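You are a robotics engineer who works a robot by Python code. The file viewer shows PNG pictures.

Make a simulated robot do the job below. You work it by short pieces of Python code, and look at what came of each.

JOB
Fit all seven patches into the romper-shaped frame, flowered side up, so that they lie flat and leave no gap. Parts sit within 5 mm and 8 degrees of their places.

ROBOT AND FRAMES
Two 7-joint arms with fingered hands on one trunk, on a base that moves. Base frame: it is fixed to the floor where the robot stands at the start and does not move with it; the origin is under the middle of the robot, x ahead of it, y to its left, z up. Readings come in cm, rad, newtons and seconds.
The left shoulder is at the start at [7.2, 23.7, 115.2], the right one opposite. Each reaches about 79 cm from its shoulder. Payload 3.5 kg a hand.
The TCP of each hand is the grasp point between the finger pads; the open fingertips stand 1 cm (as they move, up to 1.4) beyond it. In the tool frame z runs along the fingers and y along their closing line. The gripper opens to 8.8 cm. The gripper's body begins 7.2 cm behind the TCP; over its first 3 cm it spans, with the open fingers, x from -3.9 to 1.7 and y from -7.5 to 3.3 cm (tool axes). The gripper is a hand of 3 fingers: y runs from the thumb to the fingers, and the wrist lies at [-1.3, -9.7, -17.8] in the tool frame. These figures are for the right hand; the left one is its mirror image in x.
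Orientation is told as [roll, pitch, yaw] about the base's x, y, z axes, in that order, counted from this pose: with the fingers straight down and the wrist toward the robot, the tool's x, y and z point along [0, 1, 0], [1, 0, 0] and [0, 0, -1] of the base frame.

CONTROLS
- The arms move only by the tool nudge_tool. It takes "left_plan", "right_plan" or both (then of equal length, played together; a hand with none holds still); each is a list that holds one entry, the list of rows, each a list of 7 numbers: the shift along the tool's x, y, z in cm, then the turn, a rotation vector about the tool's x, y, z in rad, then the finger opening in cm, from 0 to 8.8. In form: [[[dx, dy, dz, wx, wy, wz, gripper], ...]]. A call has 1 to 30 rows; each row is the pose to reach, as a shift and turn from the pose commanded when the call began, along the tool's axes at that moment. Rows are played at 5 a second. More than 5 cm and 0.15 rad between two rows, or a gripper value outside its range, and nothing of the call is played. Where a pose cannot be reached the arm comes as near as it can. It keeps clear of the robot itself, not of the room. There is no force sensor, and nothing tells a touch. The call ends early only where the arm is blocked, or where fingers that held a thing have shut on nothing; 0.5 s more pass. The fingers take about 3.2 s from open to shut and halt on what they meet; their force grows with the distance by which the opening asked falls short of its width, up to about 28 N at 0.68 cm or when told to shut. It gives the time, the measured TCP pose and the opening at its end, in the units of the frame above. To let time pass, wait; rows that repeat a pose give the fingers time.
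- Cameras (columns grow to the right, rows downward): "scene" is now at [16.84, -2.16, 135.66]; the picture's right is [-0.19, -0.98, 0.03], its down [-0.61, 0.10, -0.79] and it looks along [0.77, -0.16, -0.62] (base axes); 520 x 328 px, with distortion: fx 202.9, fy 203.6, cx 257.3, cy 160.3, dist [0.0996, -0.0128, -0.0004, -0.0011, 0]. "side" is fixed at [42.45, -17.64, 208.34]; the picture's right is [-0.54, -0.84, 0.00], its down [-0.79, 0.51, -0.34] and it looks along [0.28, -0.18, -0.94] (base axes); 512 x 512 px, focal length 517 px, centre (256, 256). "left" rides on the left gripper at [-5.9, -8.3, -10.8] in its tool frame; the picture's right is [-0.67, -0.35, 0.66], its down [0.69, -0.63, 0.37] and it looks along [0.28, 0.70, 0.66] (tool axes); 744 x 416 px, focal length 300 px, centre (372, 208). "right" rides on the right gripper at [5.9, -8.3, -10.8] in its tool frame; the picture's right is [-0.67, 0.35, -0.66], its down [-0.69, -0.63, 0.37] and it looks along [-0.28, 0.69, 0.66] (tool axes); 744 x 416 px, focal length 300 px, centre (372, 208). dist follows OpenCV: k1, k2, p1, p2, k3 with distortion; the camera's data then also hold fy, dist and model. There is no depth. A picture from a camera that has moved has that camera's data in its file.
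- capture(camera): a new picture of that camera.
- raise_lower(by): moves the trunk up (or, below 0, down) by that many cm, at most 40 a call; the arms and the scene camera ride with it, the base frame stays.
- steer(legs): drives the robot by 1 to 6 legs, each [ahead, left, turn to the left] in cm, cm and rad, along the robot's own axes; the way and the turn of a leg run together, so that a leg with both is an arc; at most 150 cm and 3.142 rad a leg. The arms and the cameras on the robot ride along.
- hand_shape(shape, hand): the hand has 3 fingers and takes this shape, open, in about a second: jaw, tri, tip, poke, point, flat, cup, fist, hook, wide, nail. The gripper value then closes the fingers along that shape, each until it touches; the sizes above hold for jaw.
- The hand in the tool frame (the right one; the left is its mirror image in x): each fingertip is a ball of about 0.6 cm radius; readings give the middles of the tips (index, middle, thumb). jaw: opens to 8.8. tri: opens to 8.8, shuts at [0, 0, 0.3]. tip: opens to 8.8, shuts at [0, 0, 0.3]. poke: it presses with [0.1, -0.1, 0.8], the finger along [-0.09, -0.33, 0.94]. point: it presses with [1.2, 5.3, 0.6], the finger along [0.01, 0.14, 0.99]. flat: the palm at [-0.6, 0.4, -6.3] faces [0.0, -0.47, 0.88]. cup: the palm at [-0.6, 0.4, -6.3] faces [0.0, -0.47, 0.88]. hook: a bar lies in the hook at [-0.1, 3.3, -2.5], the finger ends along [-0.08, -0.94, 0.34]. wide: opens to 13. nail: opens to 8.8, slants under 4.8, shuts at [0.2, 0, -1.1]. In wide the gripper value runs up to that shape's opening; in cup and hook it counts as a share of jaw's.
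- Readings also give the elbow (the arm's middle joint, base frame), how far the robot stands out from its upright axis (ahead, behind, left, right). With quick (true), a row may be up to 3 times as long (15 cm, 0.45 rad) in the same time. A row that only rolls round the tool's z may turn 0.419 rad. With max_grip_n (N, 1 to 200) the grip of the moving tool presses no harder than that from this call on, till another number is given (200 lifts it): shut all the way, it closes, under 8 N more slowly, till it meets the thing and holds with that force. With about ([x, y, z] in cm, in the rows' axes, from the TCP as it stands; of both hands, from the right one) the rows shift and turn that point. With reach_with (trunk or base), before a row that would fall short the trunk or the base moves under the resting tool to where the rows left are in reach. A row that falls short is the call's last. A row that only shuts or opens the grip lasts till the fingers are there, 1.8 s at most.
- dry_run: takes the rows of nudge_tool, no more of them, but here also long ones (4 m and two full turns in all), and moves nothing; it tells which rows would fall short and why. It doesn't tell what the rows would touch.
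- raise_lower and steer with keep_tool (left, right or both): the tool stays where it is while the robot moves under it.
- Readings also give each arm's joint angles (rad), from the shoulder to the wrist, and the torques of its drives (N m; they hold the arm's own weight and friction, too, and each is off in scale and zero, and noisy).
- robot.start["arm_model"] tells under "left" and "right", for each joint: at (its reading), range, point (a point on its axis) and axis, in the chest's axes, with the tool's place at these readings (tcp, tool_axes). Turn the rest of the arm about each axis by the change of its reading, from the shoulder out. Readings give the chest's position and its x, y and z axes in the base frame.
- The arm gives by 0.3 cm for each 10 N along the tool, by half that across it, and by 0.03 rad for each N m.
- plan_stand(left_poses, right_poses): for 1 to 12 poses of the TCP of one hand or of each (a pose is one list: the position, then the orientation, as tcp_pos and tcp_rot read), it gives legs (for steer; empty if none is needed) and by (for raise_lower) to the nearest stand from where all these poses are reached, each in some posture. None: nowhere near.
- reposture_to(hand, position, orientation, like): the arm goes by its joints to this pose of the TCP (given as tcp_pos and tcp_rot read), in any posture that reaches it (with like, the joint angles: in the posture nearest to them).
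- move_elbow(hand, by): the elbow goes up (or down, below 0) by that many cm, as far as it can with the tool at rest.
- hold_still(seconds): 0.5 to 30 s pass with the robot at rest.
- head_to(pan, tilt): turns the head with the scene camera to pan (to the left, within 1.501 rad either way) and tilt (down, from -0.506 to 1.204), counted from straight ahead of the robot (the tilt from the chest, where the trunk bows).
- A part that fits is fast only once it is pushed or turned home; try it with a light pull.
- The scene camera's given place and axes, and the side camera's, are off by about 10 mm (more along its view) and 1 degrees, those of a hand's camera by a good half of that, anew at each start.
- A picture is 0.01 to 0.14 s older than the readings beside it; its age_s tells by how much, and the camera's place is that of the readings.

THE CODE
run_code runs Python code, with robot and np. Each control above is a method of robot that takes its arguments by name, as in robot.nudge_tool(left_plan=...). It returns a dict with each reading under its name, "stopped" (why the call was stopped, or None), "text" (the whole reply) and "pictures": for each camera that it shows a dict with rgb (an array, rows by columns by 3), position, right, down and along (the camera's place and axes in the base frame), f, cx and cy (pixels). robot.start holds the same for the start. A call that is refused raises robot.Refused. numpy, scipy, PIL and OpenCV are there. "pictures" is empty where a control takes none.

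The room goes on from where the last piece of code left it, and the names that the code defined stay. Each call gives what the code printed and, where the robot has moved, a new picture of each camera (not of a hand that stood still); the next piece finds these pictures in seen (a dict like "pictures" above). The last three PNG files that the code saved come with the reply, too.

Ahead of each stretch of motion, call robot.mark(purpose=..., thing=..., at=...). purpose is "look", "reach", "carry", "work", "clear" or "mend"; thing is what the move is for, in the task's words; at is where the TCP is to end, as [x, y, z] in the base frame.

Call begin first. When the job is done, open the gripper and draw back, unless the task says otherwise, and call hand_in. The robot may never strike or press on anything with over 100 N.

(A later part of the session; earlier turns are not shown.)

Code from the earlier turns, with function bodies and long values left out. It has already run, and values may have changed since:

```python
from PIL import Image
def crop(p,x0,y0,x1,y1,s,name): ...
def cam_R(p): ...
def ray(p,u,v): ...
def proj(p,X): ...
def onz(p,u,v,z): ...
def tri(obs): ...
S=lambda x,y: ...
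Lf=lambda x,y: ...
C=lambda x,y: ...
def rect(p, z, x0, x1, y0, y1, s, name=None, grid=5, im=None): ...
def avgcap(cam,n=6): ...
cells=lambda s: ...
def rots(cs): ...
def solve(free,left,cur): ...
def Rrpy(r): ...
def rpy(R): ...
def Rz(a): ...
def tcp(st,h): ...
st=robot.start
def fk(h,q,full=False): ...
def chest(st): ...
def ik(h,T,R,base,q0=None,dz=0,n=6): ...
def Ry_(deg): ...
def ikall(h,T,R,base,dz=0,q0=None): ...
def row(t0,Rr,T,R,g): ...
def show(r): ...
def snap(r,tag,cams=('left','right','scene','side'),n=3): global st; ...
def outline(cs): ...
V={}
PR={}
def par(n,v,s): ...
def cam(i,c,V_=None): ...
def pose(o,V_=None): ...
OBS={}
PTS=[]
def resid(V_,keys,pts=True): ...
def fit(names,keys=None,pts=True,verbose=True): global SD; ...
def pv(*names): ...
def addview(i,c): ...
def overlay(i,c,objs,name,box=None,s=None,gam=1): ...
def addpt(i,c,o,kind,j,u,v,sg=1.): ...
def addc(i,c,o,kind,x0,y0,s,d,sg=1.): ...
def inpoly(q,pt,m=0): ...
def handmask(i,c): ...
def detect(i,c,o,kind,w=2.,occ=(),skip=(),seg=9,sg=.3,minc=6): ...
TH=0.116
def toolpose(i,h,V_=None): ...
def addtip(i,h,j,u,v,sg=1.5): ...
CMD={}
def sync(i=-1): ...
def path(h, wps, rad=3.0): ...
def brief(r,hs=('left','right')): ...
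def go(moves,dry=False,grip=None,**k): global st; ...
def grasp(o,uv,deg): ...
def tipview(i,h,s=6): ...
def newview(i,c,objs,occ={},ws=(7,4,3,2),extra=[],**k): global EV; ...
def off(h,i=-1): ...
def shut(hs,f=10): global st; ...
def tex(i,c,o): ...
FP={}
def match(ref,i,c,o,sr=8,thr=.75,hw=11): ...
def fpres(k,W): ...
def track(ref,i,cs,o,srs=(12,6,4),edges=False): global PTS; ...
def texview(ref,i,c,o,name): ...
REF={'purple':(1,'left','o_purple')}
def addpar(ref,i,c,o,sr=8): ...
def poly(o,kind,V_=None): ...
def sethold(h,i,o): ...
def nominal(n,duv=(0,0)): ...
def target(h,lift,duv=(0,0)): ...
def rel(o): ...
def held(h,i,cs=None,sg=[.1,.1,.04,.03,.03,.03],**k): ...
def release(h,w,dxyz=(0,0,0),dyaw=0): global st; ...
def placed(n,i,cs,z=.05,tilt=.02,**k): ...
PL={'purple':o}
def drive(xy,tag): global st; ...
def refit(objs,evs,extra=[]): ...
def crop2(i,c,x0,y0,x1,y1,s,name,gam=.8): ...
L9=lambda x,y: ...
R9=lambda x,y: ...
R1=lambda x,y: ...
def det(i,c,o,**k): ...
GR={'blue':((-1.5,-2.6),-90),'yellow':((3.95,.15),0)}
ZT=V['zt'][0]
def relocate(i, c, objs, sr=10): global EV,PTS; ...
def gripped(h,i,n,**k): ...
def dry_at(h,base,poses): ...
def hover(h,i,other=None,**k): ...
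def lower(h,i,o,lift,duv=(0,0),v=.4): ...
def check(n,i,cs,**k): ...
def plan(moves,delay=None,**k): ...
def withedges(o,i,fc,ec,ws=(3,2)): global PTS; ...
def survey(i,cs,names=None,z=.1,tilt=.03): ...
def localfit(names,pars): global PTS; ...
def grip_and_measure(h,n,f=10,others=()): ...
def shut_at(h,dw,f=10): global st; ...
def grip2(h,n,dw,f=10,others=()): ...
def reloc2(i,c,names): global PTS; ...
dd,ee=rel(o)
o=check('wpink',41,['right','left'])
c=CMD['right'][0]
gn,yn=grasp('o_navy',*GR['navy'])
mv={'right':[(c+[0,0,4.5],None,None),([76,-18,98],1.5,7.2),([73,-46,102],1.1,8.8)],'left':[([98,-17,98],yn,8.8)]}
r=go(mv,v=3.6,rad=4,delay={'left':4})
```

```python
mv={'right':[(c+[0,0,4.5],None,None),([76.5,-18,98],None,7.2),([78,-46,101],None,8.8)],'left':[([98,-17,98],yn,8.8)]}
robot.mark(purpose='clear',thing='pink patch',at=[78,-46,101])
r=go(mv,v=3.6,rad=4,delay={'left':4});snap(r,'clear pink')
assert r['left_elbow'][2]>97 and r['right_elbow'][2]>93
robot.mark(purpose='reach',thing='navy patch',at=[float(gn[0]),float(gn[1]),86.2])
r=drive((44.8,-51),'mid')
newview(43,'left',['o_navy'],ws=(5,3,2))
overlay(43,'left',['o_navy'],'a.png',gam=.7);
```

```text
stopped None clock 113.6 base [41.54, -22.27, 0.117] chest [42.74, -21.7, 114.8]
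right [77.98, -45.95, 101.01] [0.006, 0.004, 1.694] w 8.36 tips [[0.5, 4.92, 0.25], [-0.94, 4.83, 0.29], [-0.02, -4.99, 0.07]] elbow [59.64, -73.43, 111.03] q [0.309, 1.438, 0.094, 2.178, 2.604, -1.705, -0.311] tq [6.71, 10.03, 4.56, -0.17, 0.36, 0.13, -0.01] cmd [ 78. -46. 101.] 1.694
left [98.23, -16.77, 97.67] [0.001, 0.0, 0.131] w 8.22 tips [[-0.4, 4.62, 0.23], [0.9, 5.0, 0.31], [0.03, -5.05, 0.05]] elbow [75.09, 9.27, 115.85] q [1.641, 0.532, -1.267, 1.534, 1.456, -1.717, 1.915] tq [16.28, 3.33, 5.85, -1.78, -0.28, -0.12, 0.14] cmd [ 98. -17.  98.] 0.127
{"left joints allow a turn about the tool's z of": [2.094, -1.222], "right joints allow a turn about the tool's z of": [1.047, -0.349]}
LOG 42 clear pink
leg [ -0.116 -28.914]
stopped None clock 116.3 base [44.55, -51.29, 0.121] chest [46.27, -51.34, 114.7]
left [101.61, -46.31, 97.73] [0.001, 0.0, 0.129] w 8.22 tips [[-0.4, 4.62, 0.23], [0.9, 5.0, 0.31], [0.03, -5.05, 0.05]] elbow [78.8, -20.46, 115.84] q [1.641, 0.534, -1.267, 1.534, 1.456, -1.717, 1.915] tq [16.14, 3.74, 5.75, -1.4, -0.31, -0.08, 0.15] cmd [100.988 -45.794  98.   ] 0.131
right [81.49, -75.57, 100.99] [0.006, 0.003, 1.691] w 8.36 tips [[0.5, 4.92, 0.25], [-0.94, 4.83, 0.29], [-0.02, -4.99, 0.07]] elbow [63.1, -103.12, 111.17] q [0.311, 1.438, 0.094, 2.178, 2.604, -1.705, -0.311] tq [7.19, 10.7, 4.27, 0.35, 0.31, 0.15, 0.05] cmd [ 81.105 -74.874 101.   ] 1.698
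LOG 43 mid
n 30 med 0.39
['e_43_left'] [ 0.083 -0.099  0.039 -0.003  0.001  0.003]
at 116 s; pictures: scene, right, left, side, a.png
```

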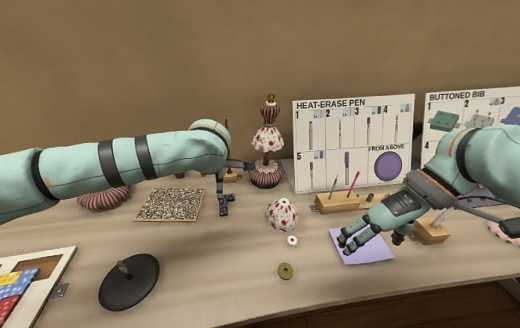

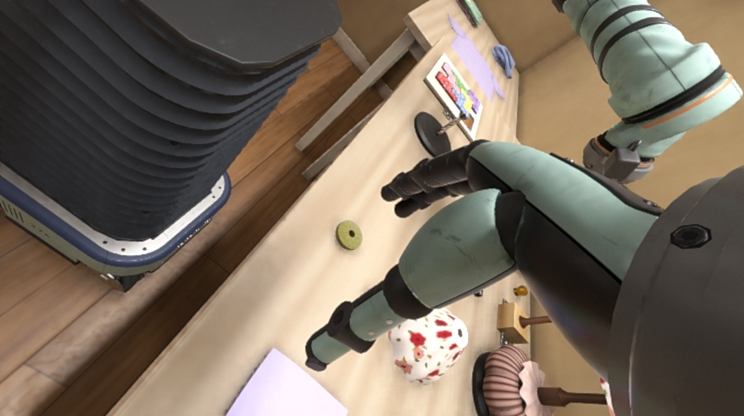

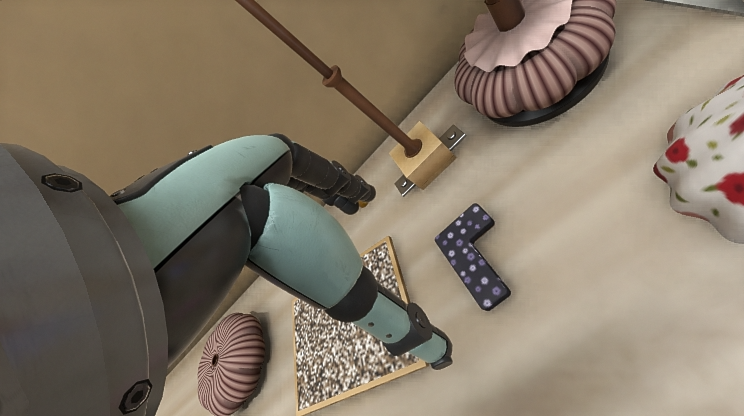

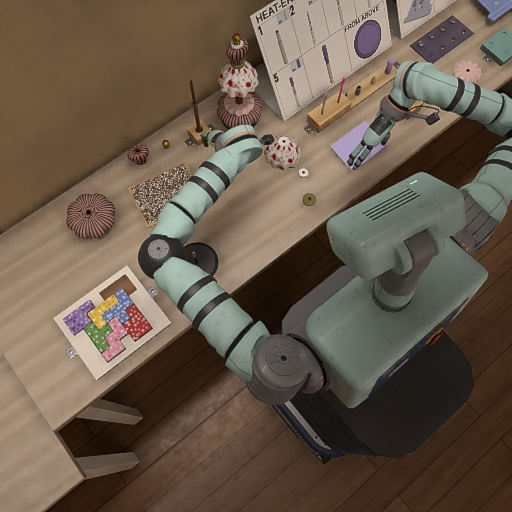

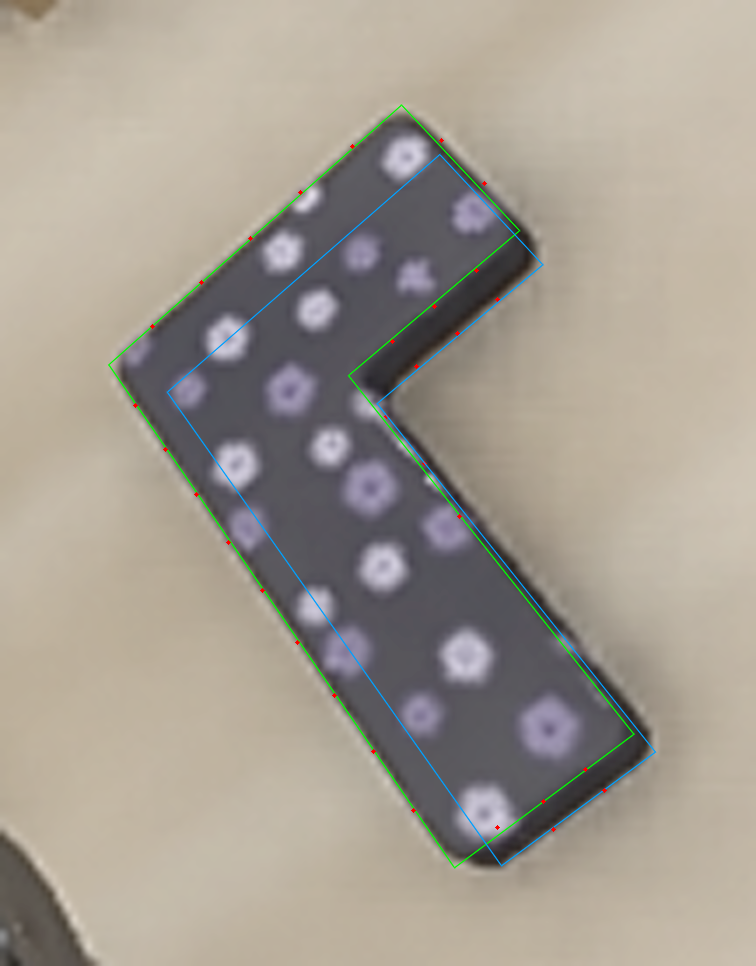

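```python
REF['navy']=(43,'left','o_navy');PR['o_navy'][1][2]=.08
for it in range(2):
    localfit(['o_navy','e_43_left'],[(REF['navy'],32,'right','o_navy'),(REF['navy'],1,'right','o_navy')]);det(43,'left','o_navy',w=1.5)
Image.fromarray(np.hstack([tipview(43,'left',4)[:900,:600],tipview(1,'left',4)[:900,:600]])).save('a.png')
overlay(43,'left',['o_navy'],'b.png',gam=.7)
survey(42,['right'],z=.1,tilt=.02)
sync(43)
gn,yn=grasp('o_navy',(6.32,-5.25),-90);print(gn,yn)
tf,Rf=pose('frame');pn=tf+Rf@[6.3,-5.2,1]
dry_at('left',st['robot x, y, heading'],[([*gn,90],yn),([*gn,86.2],yn),([*gn,91],yn),([98,-30,97],-.6),(pn+[0,0,6],TH-np.pi/2),(pn,TH-np.pi/2)])
```

```text
added 25
added 25
n 177 med 0.38
o_navy [105.162 -47.136   0.01    0.      0.      1.695] +- [0.035 0.014 0.027 0.    0.    0.003]
e_43_left [ 0.032 -0.117  0.022 -0.002 -0.    -0.001] +- [0.043 0.039 0.044 0.002 0.001 0.001]
added 25
added 25
n 177 med 0.31
o_navy [105.158 -47.139   0.011   0.      0.      1.696] +- [0.035 0.014 0.027 0.    0.    0.003]
e_43_left [ 0.038 -0.116  0.011 -0.002 -0.    -0.001] +- [0.043 0.039 0.045 0.002 0.001 0.001]
origin 315 159 [[199.655 140.781]
 [140.968 185.426]
 [483.561 757.721]]
origin 315 155 [[194.539 141.311]
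 [142.264 203.013]
 [481.544 758.642]]
n 14 med 0.1
['e_42_right'] [ 0.047 -0.115 -0.056  0.001 -0.003  0.001]
p_purple_42 [87.981  2.575 -0.02  -0.002 -0.001  0.137] +- [0.186 0.224 0.087 0.019 0.02  0.077] [(1, np.float64(0.1))]
p_purple_42 off place (u,v,z) [-0.039 -0.067 -0.02 ] deg [-0.129 -0.063  1.272] bottom z over floor [-0.02 -0.02 -0.01 -0.01 -0.03 -0.03]
p_yellow_42 [86.352 -2.608  0.024  0.011  0.01   0.194] +- [0.055 0.182 0.082 0.016 0.017 0.022] [(3, np.float64(0.19))]
p_yellow_42 off place (u,v,z) [-0.04   0.046  0.024] deg [0.707 0.446 4.534] bottom z over floor [ 0.06  0.04 -0.03 -0.04  0.05  0.08]
p_blue_42 [84.872 -6.543  0.015 -0.     0.002  0.11 ] +- [0.045 0.179 0.085 0.014 0.018 0.017] [(7, np.float64(0.21))]
p_blue_42 off place (u,v,z) [-0.01   0.08   0.015] deg [-0.     0.117 -0.269] bottom z over floor [0.02 0.02 0.02 0.01 0.01 0.01 0.01 0.02 0.02 0.02]
p_green_42 [81.482  0.683 -0.012 -0.01   0.004  0.12 ] +- [0.035 0.175 0.079 0.013 0.012 0.015] [(11, np.float64(0.2))]
p_green_42 off place (u,v,z) [ 0.053 -0.029 -0.012] deg [-0.532  0.308  0.313] bottom z over floor [ 0.01 -0.    0.02  0.01 -0.01 -0.03 -0.05 -0.01]
p_red_42 [79.381 -8.343  0.031 -0.006  0.002  0.11 ] +- [0.021 0.148 0.079 0.009 0.01  0.009] [(27, np.float64(0.18))]
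p_red_42 off place (u,v,z) [ 0.053 -0.038  0.031] deg [-0.344  0.131 -0.26 ] bottom z over floor [0.05 0.03 0.02 0.03 0.01 0.02]
p_wpink_42 [78.658 -2.134  0.008 -0.004  0.002  0.114] +- [0.022 0.162 0.077 0.011 0.01  0.009] [(21, np.float64(0.3))]
p_wpink_42 off place (u,v,z) [ 0.047 -0.032  0.008] deg [-0.186  0.156 -0.03 ] bottom z over floor [ 0.02  0.01  0.02  0.01 -0.    0.01 -0.    0.01 -0.    0.  ]
[104.5   -46.752] 0.12479173417155343
left [44.55, -51.29, 0.121] every row is in reach
at 116 s; pictures: scene, side, a.png, b.png
```

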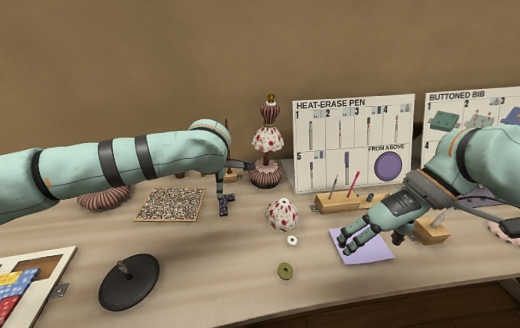

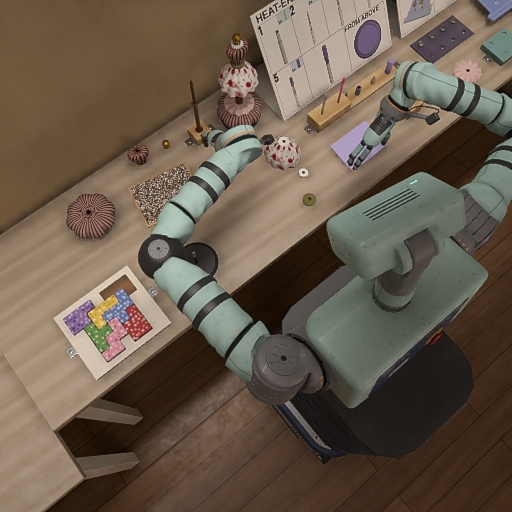

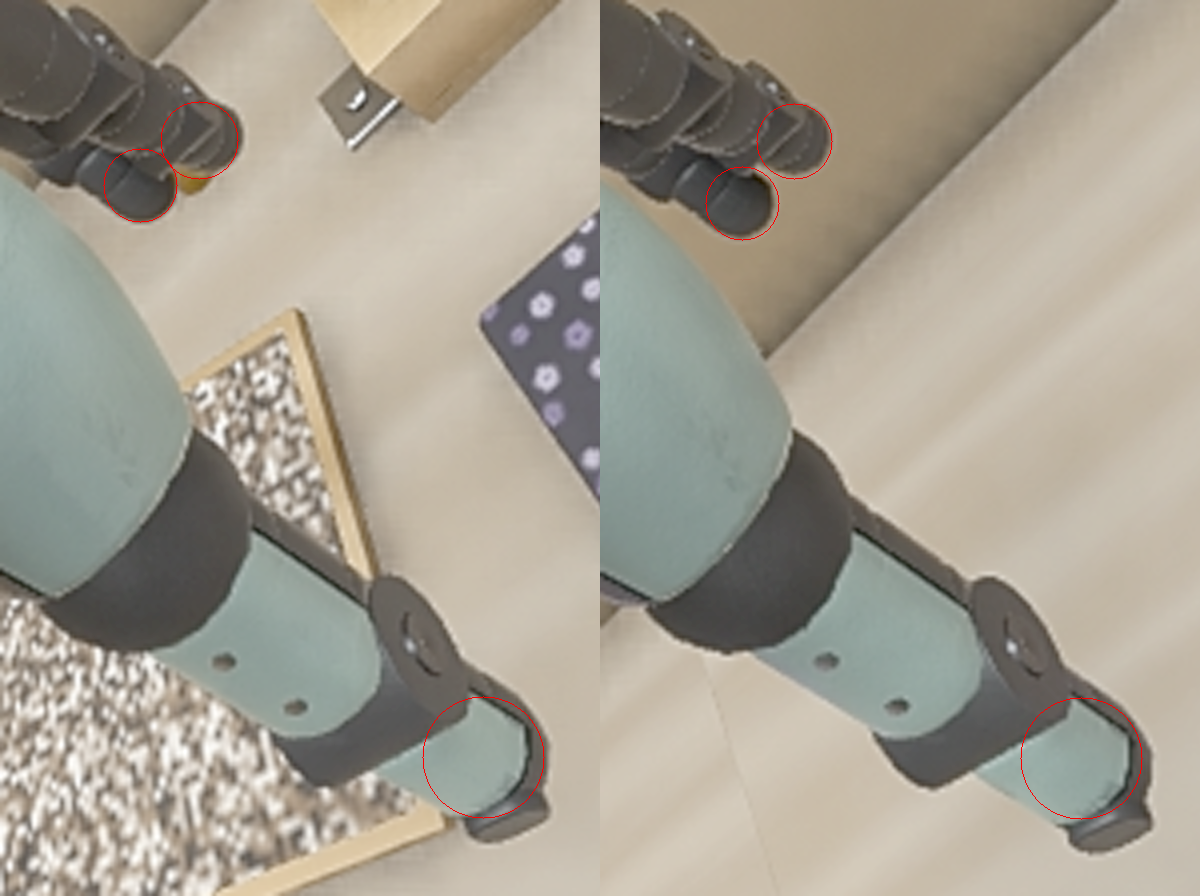

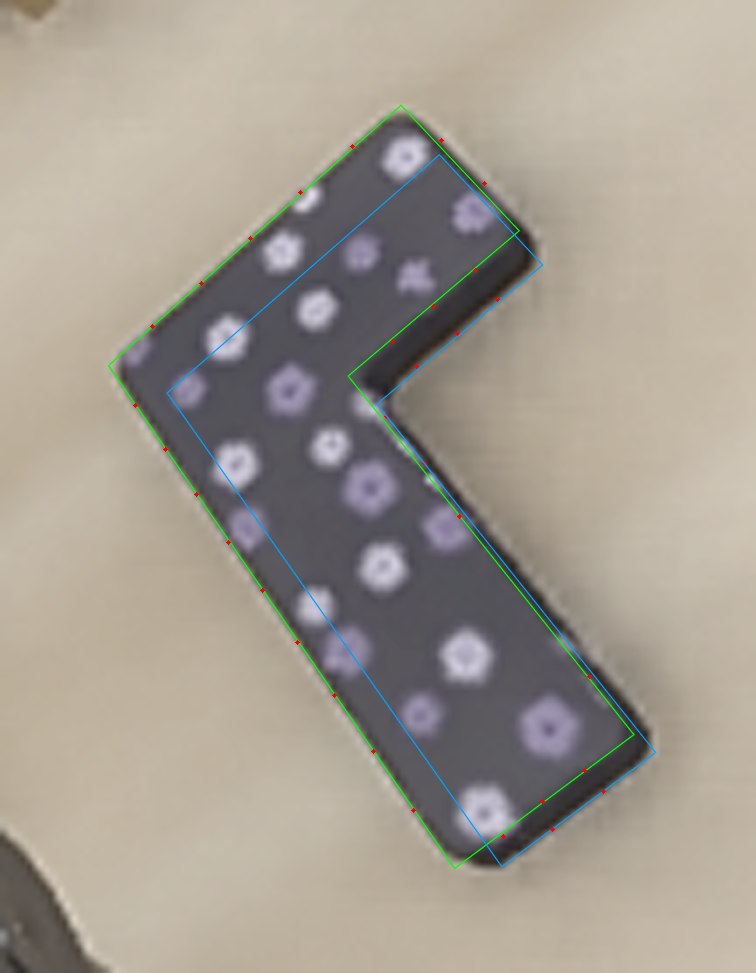

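```python
for n in('purple','yellow','blue','green','red'):PL[n]='p_%s_36'%n
PL['wpink']='p_wpink_41';GR['navy']=((6.3,-5.25),-90)
gn,yn=grasp('o_navy',*GR['navy'])
r=go({'left':[([*gn,93],yn,None),([*gn,88.6],yn,None)]},v=2.6);snap(r,'pre navy',('left',))
relocate(44,'left',['o_navy'],sr=12)
d,dy=off('left',44);T=np.r_[gn,ZT+V['o_navy'][2]+1.15];print(T,d,dy)
overlay(44,'left',['o_navy'],'a.png',gam=.7,box=(300,150,520,400));
```

```text
stopped None clock 117.9 base [44.55, -51.28, 0.121] chest [46.28, -51.33, 114.71]
left [104.47, -46.67, 88.74] [0.003, 0.0, 0.129] w 8.22 tips [[-0.4, 4.62, 0.23], [0.9, 5.0, 0.31], [0.03, -5.05, 0.05]] elbow [78.62, -22.68, 110.45] q [1.503, 0.408, -1.319, 1.318, 1.223, -1.508, 1.791] tq [16.2, 3.16, 4.79, -0.98, -0.33, -0.21, 0.2] cmd [104.502 -46.772  88.6  ] 0.125
{"left joints allow a turn about the tool's z of": [1.745, -1.047]}
LOG 44 pre navy
n 52 med 0.11
['e_44_left'] [ 0.08  -0.057 -0.034 -0.001 -0.    -0.   ] [104.519 -46.695  88.752]
[104.502 -46.772  86.112] [-0.017 -0.077 -0.152] -0.004032341982812493
at 118 s; pictures: scene, left, side, a.png
```

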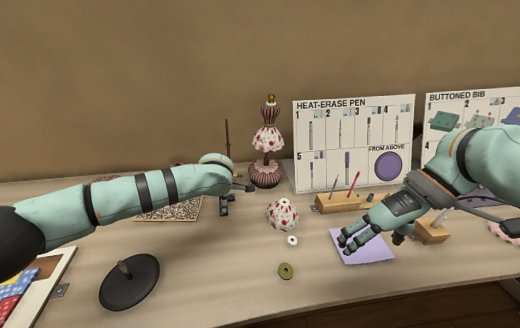

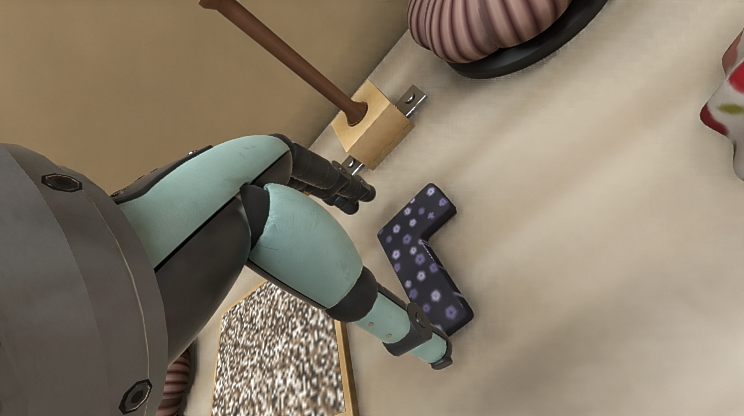

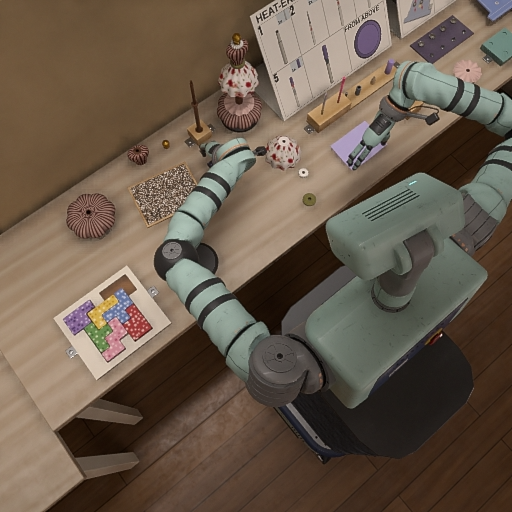

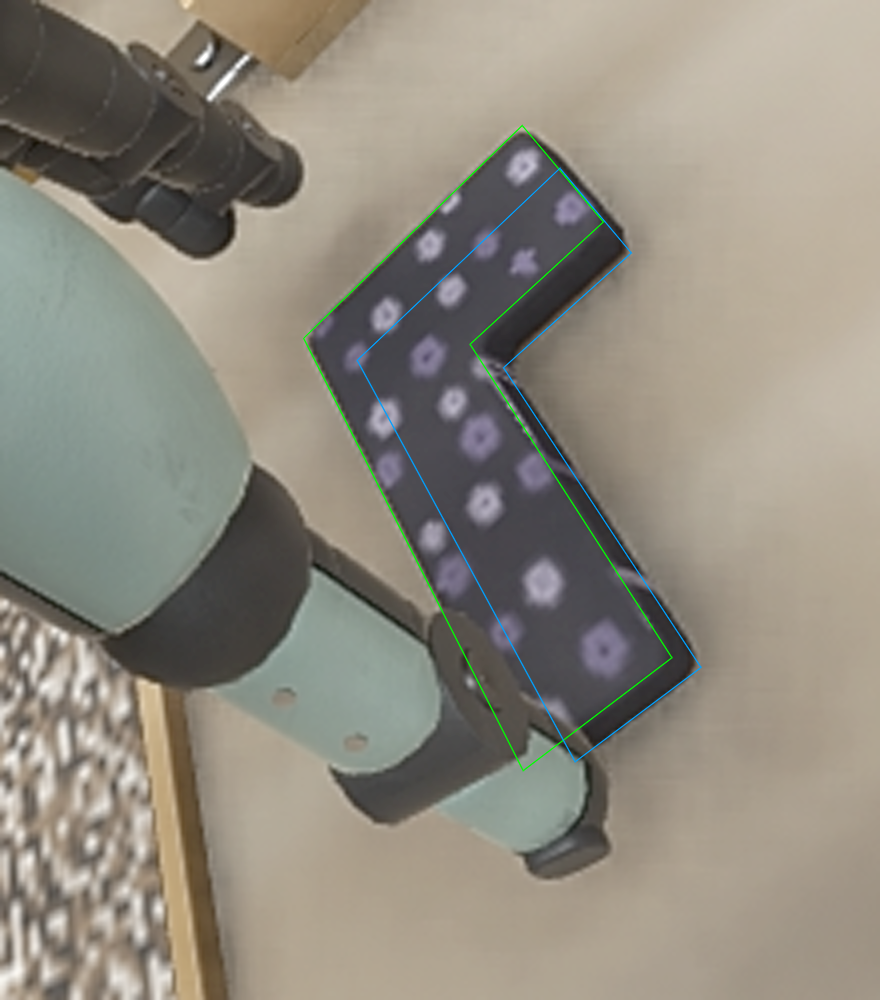

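```python
r=go({'left':[(T+d,yn+dy,None)]},v=.9);snap(r,'at navy',('left',))
relocate(45,'left',['o_navy']);err=T-toolpose(45,'left')[0];print(err)
assert np.abs(err).max()<.2
o=grip_and_measure('left','navy')
overlay(46,'left',[o],'a.png',gam=.6,box=(290,150,510,400));
```

```text
stopped None clock 119.0 base [44.55, -51.28, 0.121] chest [46.27, -51.32, 114.7]
left [104.43, -46.78, 85.97] [0.002, -0.001, 0.121] w 8.22 tips [[-0.4, 4.62, 0.23], [0.87, 4.87, 0.39], [0.03, -5.05, 0.05]] elbow [78.46, -22.98, 108.71] q [1.459, 0.382, -1.337, 1.281, 1.162, -1.452, 1.772] tq [15.36, 2.02, 4.64, -1.0, -0.17, -0.14, 0.21] cmd [104.486 -46.848  85.96 ] 0.121
{"left joints allow a turn about the tool's z of": [1.745, -1.047]}
LOG 45 at navy
n 48 med 0.16
['e_45_left'] [ 0.089 -0.034  0.032 -0.    -0.001 -0.   ] [104.491 -46.745  86.03 ]
[ 0.012 -0.027  0.083]
stopped None clock 120.5 base [44.55, -51.28, 0.121] chest [46.26, -51.32, 114.7]
left [104.43, -46.78, 85.94] [0.002, 0.001, 0.121] w 7.53 tips [[-0.45, 4.34, 0.47], [0.85, 4.3, 0.24], [0.02, -4.23, 0.24]] elbow [78.46, -22.98, 108.71] q [1.459, 0.382, -1.337, 1.279, 1.162, -1.45, 1.772] tq [16.16, 2.35, 4.59, -0.94, -0.12, -0.12, 0.14] cmd [104.486 -46.848  85.96 ] 0.121
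{"left joints allow a turn about the tool's z of": [1.745, -1.047]}
LOG 46 grip navy
o_navy_46 [105.326 -47.133   0.036   0.005  -0.002   1.704] +- [0.018 0.013 0.023 0.005 0.004 0.002] [(23, np.float64(0.18))]
was [105.158 -47.139   0.011   0.      0.      1.696]
in hand [-0.477  0.774 -0.157] [-0.003 -0.003  1.583]
at 121 s; pictures: scene, left, side, a.png
```

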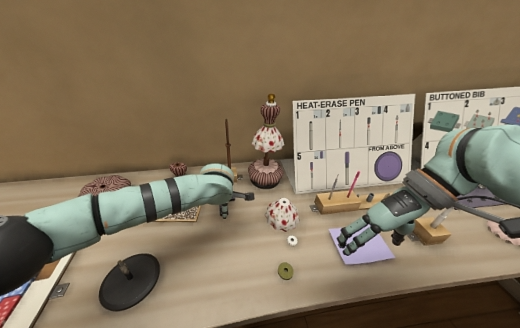

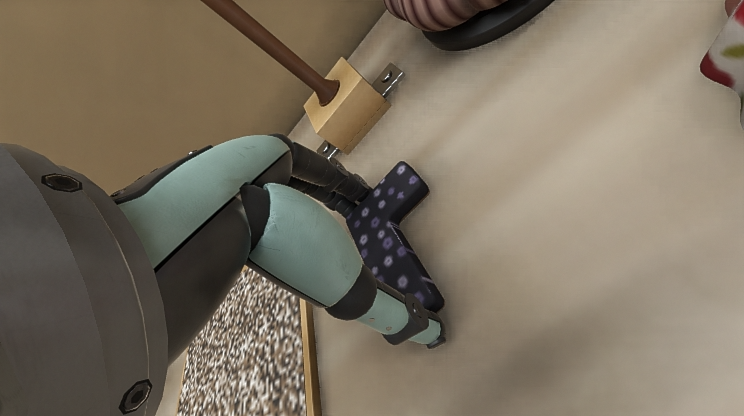

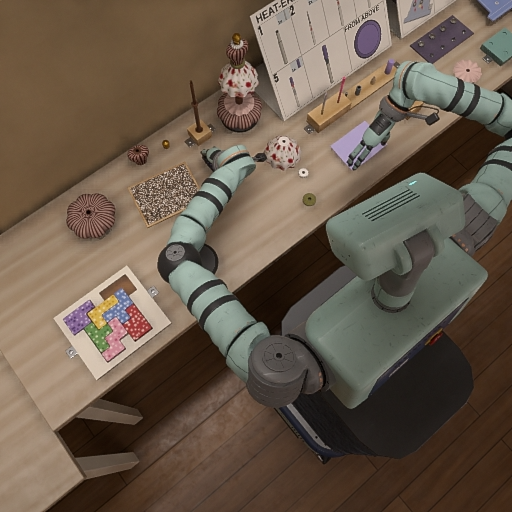

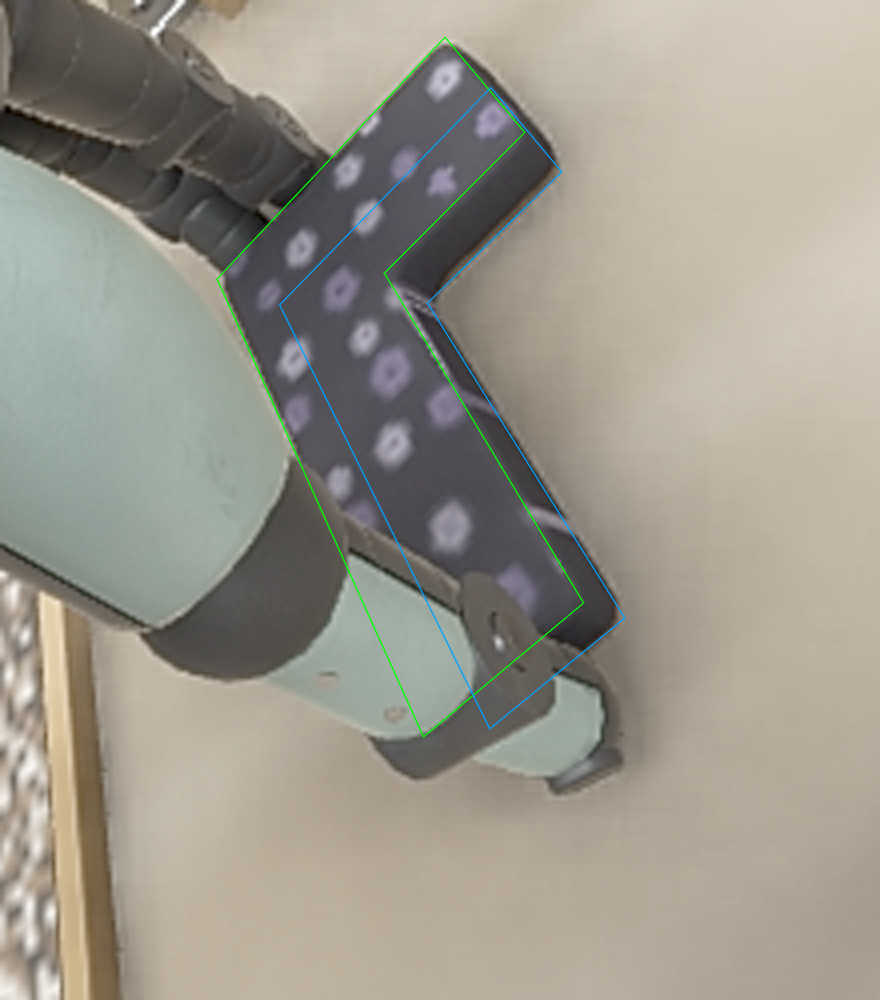

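```python
T,y=target('left',1.85);d,dy=off('left',46);c=CMD['left'][0]
robot.mark(purpose='carry',thing='navy patch',at=[float(v) for v in target('left',.45)[0]])
r=go({'left':[(c+[0,0,5],None,None),([98.5,-31,96.5],-.55,None),(T+d+[0.5,-2,6.5],y+dy,None),(T+d+[0,0,2],y+dy,None),(T+d,None,None)]},v=3.0,rad=4);snap(r,'hover navy')
o=hover('left',47)
for n in('yellow','blue','red','wpink'):
    try:PL[n]=placed(n,47,['left'],z=.01,tilt=.003)
    except Exception as e:print(n,'unseen')
overlay(47,'left',['frame',o],'a.png',box=(280,60,700,416),s=3,gam=.7);
```

```text
stopped None clock 126.1 base [44.55, -51.28, 0.121] chest [46.14, -51.22, 114.9]
left [89.95, -8.13, 88.3] [-0.001, 0.002, -1.463] w 7.42 tips [[-0.45, 4.34, 0.47], [0.91, 4.2, 0.28], [0.09, -4.23, 0.27]] elbow [61.47, 0.12, 110.56] q [0.944, 1.257, -0.852, 1.25, 2.604, -1.648, -1.033] tq [11.99, 8.63, 5.11, -1.22, 0.45, 0.0, 0.11] cmd [90.108 -8.091 88.283] -1.468
{"left joints allow a turn about the tool's z of": [0.873, -2.967]}
LOG 47 hover navy
n 42 med 0.07
['e_47_left'] [ 0.106  0.03   0.007 -0.     0.001  0.001]
h_navy_47 off place (u,v,z) [-0.027 -0.053  1.794] deg [-0.063 -0.045  0.348] bottom z over floor [1.8  1.8  1.79 1.79 1.8  1.79]
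h_navy_47 [89.731 -8.878 88.494  0.     0.011  0.108] +- [0.014 0.021 0.027 0.005 0.005 0.003] [(20, np.float64(0.2))]
h_navy_47 off place (u,v,z) [-0.005 -0.065  1.832] deg [ 0.066  0.599 -0.415] bottom z over floor [1.86 1.81 1.82 1.84 1.84 1.86]
p_yellow_47 [86.316 -2.721  0.003 -0.002 -0.001  0.124] +- [0.003 0.002 0.008 0.002 0.003 0.001] [(30, np.float64(0.28))]
p_yellow_47 off place (u,v,z) [-0.089 -0.062  0.003] deg [-0.117 -0.055  0.508] bottom z over floor [-0.    0.    0.01  0.01 -0.   -0.01]
p_blue_47 [84.92  -6.564  0.001 -0.     0.001  0.117] +- [0.003 0.005 0.009 0.002 0.003 0.001] [(28, np.float64(0.1))]
p_blue_47 off place (u,v,z) [0.035 0.053 0.001] deg [-0.016  0.042  0.102] bottom z over floor [ 0.  0.  0. -0. -0.  0. -0.  0.  0.  0.]
p_red_47 [79.398 -8.326  0.002 -0.     0.001  0.113] +- [0.004 0.006 0.008 0.002 0.002 0.001] [(36, np.float64(0.22))]
p_red_47 off place (u,v,z) [ 0.072 -0.023  0.002] deg [-0.003  0.053 -0.133] bottom z over floor [ 0.01 -0.   -0.    0.    0.    0.  ]
p_wpink_47 [78.671 -2.189 -0.003 -0.    -0.     0.119] +- [0.007 0.008 0.01  0.003 0.003 0.003] [(13, np.float64(0.63))]
p_wpink_47 off place (u,v,z) [ 0.054 -0.087 -0.003] deg [-0.006 -0.026  0.221] bottom z over floor [-0. -0. -0. -0. -0. -0. -0. -0. -0. -0.]
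at 126 s; pictures: scene, left, side, a.png
```

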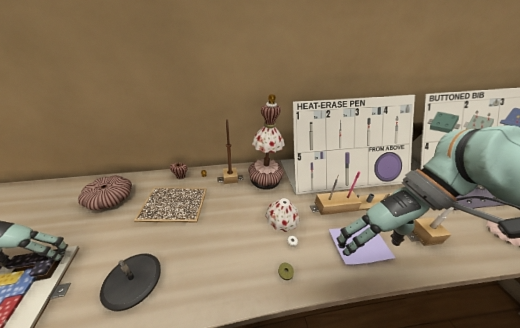

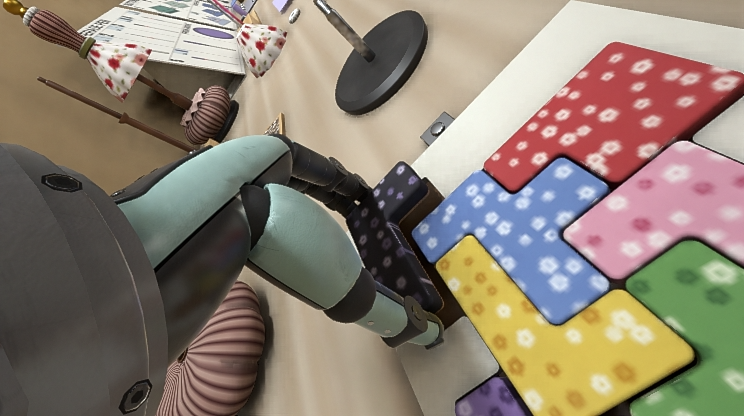

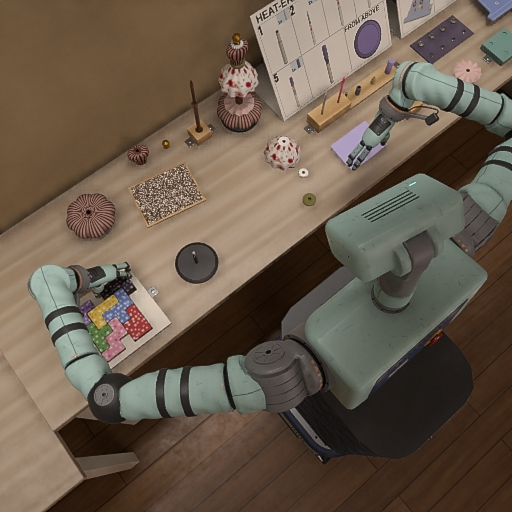

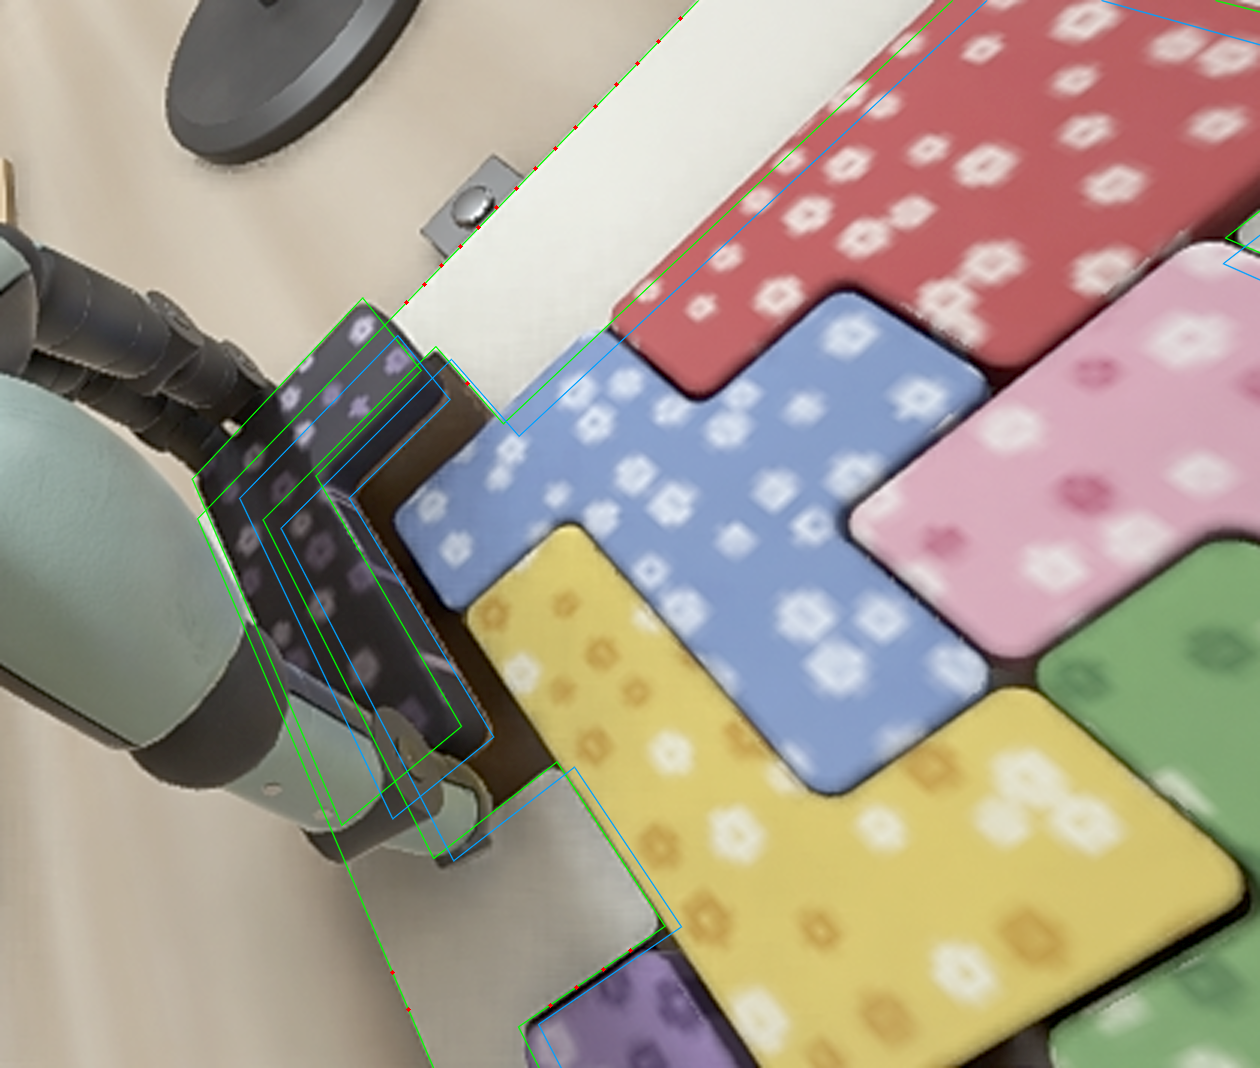

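```python
r=lower('left',47,o,.46,(0,0));snap(r,'in navy',('left',))
o=hover('left',48);reloc2(48,'left',['yellow','red']);o=held('left',48)
overlay(48,'left',['frame',o],'a.png',box=(280,100,560,400),s=3,gam=.7);
```

```text
in hand [-0.455  0.786 -0.195] [-0.001  0.009  1.57 ]
step [-0.008  0.068 -1.373] 0.007262187271533271
stopped None clock 127.4 base [44.55, -51.27, 0.121] chest [46.12, -51.22, 114.91]
left [89.97, -7.96, 87.01] [-0.002, -0.002, -1.456] w 7.39 tips [[-0.45, 4.34, 0.47], [0.91, 4.2, 0.28], [0.07, -4.29, 0.32]] elbow [61.42, -0.17, 109.41] q [0.923, 1.241, -0.848, 1.236, 2.587, -1.625, -1.054] tq [11.0, 7.82, 4.18, -1.0, 0.32, -0.03, 0.15] cmd [90.1   -8.023 86.911] -1.461
{"left joints allow a turn about the tool's z of": [3.142, -1.047]}
LOG 48 in navy
n 30 med 0.14
['e_48_left'] [ 0.027 -0.032  0.017 -0.001 -0.    -0.   ]
h_navy_48 off place (u,v,z) [-0.068 -0.037  0.601] deg [-0.208  0.608 -0.096] bottom z over floor [0.64 0.59 0.57 0.59 0.61 0.64]
h_navy_48 [89.678 -8.761 87.266  0.003  0.004  0.118] +- [0.014 0.02  0.026 0.005 0.005 0.003] [(22, np.float64(0.19))]
h_navy_48 off place (u,v,z) [-0.044  0.057  0.604] deg [0.177 0.208 0.201] bottom z over floor [0.61 0.59 0.61 0.62 0.6  0.61]
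n 148 med 0.27
['e_48_left'] [ 0.024 -0.042  0.027 -0.    -0.    -0.001] [np.float64(0.4), np.float64(0.27)]
h_navy_48 off place (u,v,z) [-0.075 -0.041  0.606] deg [-0.17   0.599 -0.121] bottom z over floor [0.65 0.6  0.58 0.6  0.61 0.64]
h_navy_48 [89.671 -8.765 87.271  0.003  0.004  0.118] +- [0.014 0.02  0.026 0.005 0.005 0.003] [(22, np.float64(0.19))]
h_navy_48 off place (u,v,z) [-0.051  0.053  0.608] deg [0.215 0.198 0.176] bottom z over floor [0.61 0.59 0.62 0.63 0.61 0.62]
at 127 s; pictures: scene, left, side, a.png
```

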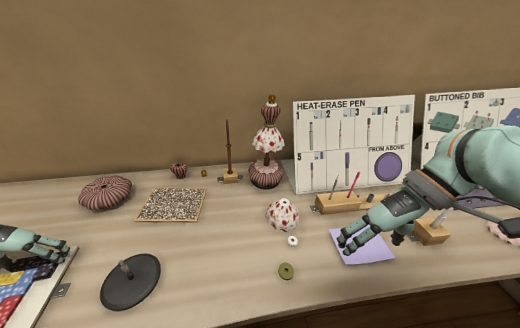

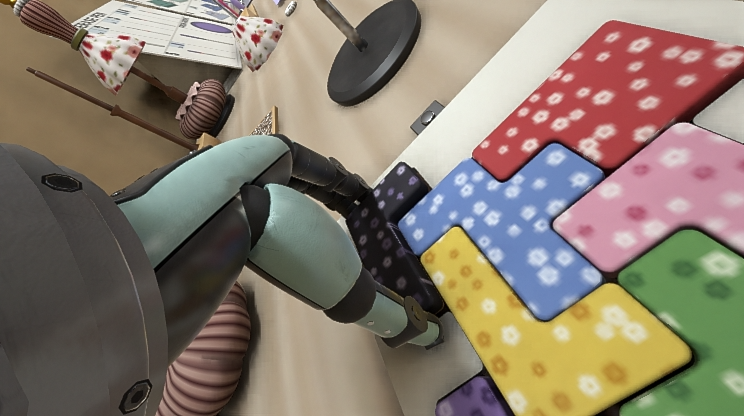

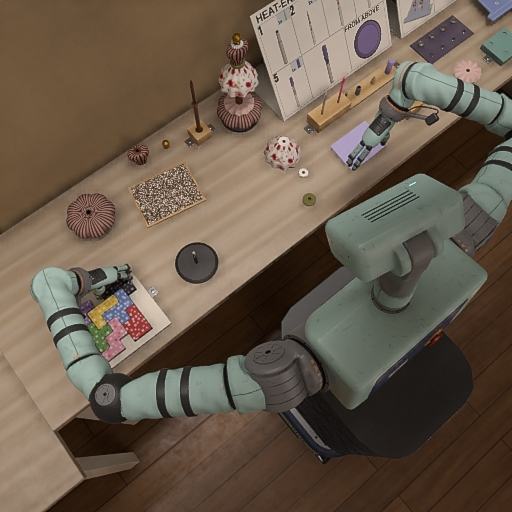

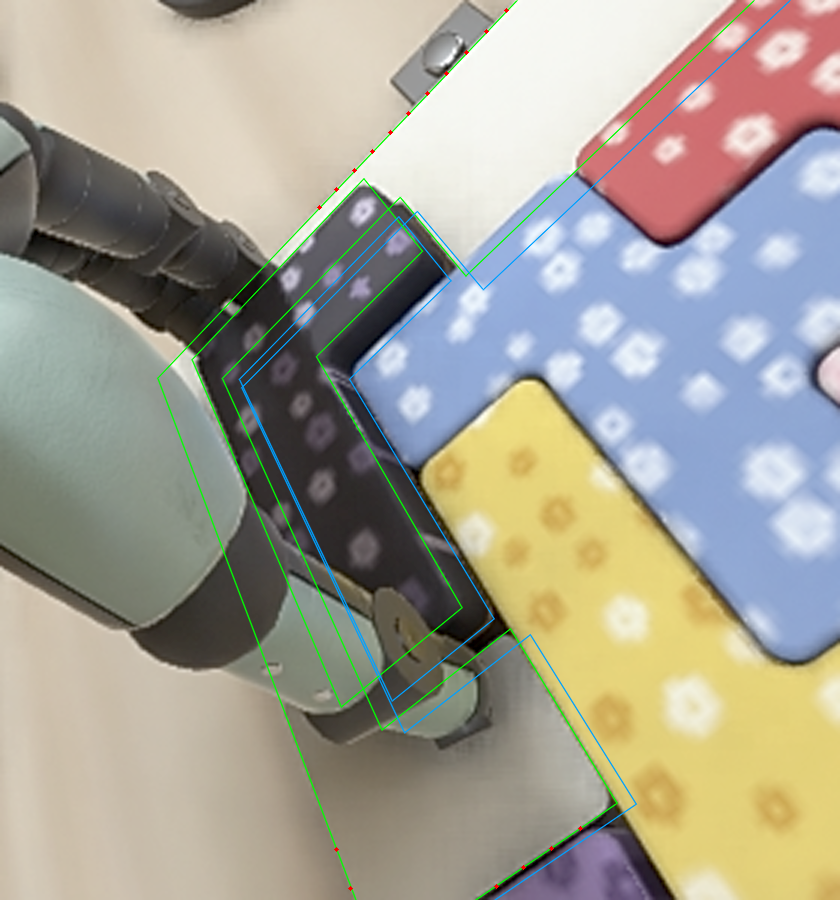

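```python
r=release('left',8.8);snap(r,'released navy',('left',))
o=check('navy',49,['left']);reloc2(49,'left',['yellow','red']);PL['navy']=placed('navy',49,['left'],z=.3,tilt=.06)
overlay(49,'left',['frame',PL['navy']],'a.png',box=(280,100,560,400),s=3,gam=.7)
c=CMD['left'][0]
mv={'left':[(c+[0,0,4.5],None,None),([77,0,102],-.45,8.8)]};go(mv,dry=True,v=3,rad=2.5)
```

```text
stopped None clock 128.9 base [44.55, -51.28, 0.121] chest [46.13, -51.24, 114.9]
left [89.89, -8.16, 86.94] [-0.004, -0.002, -1.458] w 8.7 tips [[-0.44, 4.6, 0.35], [0.89, 5.14, 0.25], [0.01, -4.98, 0.07]] elbow [61.92, -0.15, 109.48] q [0.922, 1.241, -0.848, 1.236, 2.587, -1.625, -1.054] tq [12.45, 9.16, 5.22, -0.86, 0.11, -0.02, 0.17] cmd [90.1   -8.023 86.911] -1.461
{"left joints allow a turn about the tool's z of": [3.142, -1.047]}
LOG 49 released navy
n 32 med 0.1
['e_49_left'] [ 0.047  0.044  0.008 -0.001  0.    -0.001]
p_navy_49 [89.741 -8.69  -0.01   0.001 -0.003  0.119] +- [0.02  0.027 0.038 0.006 0.005 0.003] [(22, np.float64(0.25))]
p_navy_49 off place (u,v,z) [ 0.027  0.12  -0.01 ] deg [ 0.025 -0.19   0.208] bottom z over floor [-0.02 -0.01 -0.   -0.01 -0.01 -0.02]
n 154 med 0.28
['e_49_left'] [ 0.05   0.039  0.006 -0.001  0.    -0.001] [np.float64(0.35), np.float64(0.27)]
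p_navy_49 [89.744 -8.694 -0.011  0.001 -0.004  0.118] +- [0.02  0.028 0.038 0.006 0.005 0.003] [(22, np.float64(0.24))]
p_navy_49 off place (u,v,z) [ 0.03   0.115 -0.011] deg [ 0.03  -0.206  0.199] bottom z over floor [-0.02 -0.01 -0.   -0.01 -0.01 -0.02]
12 rows: every row is in reach
left fingertips at the last pose, as now bent (base frame): [[80.8, -2.5, 101.7], [82.0, -1.5, 101.7], [72.4, 2.2, 101.9]]
at 129 s; pictures: scene, left, side, a.png
```

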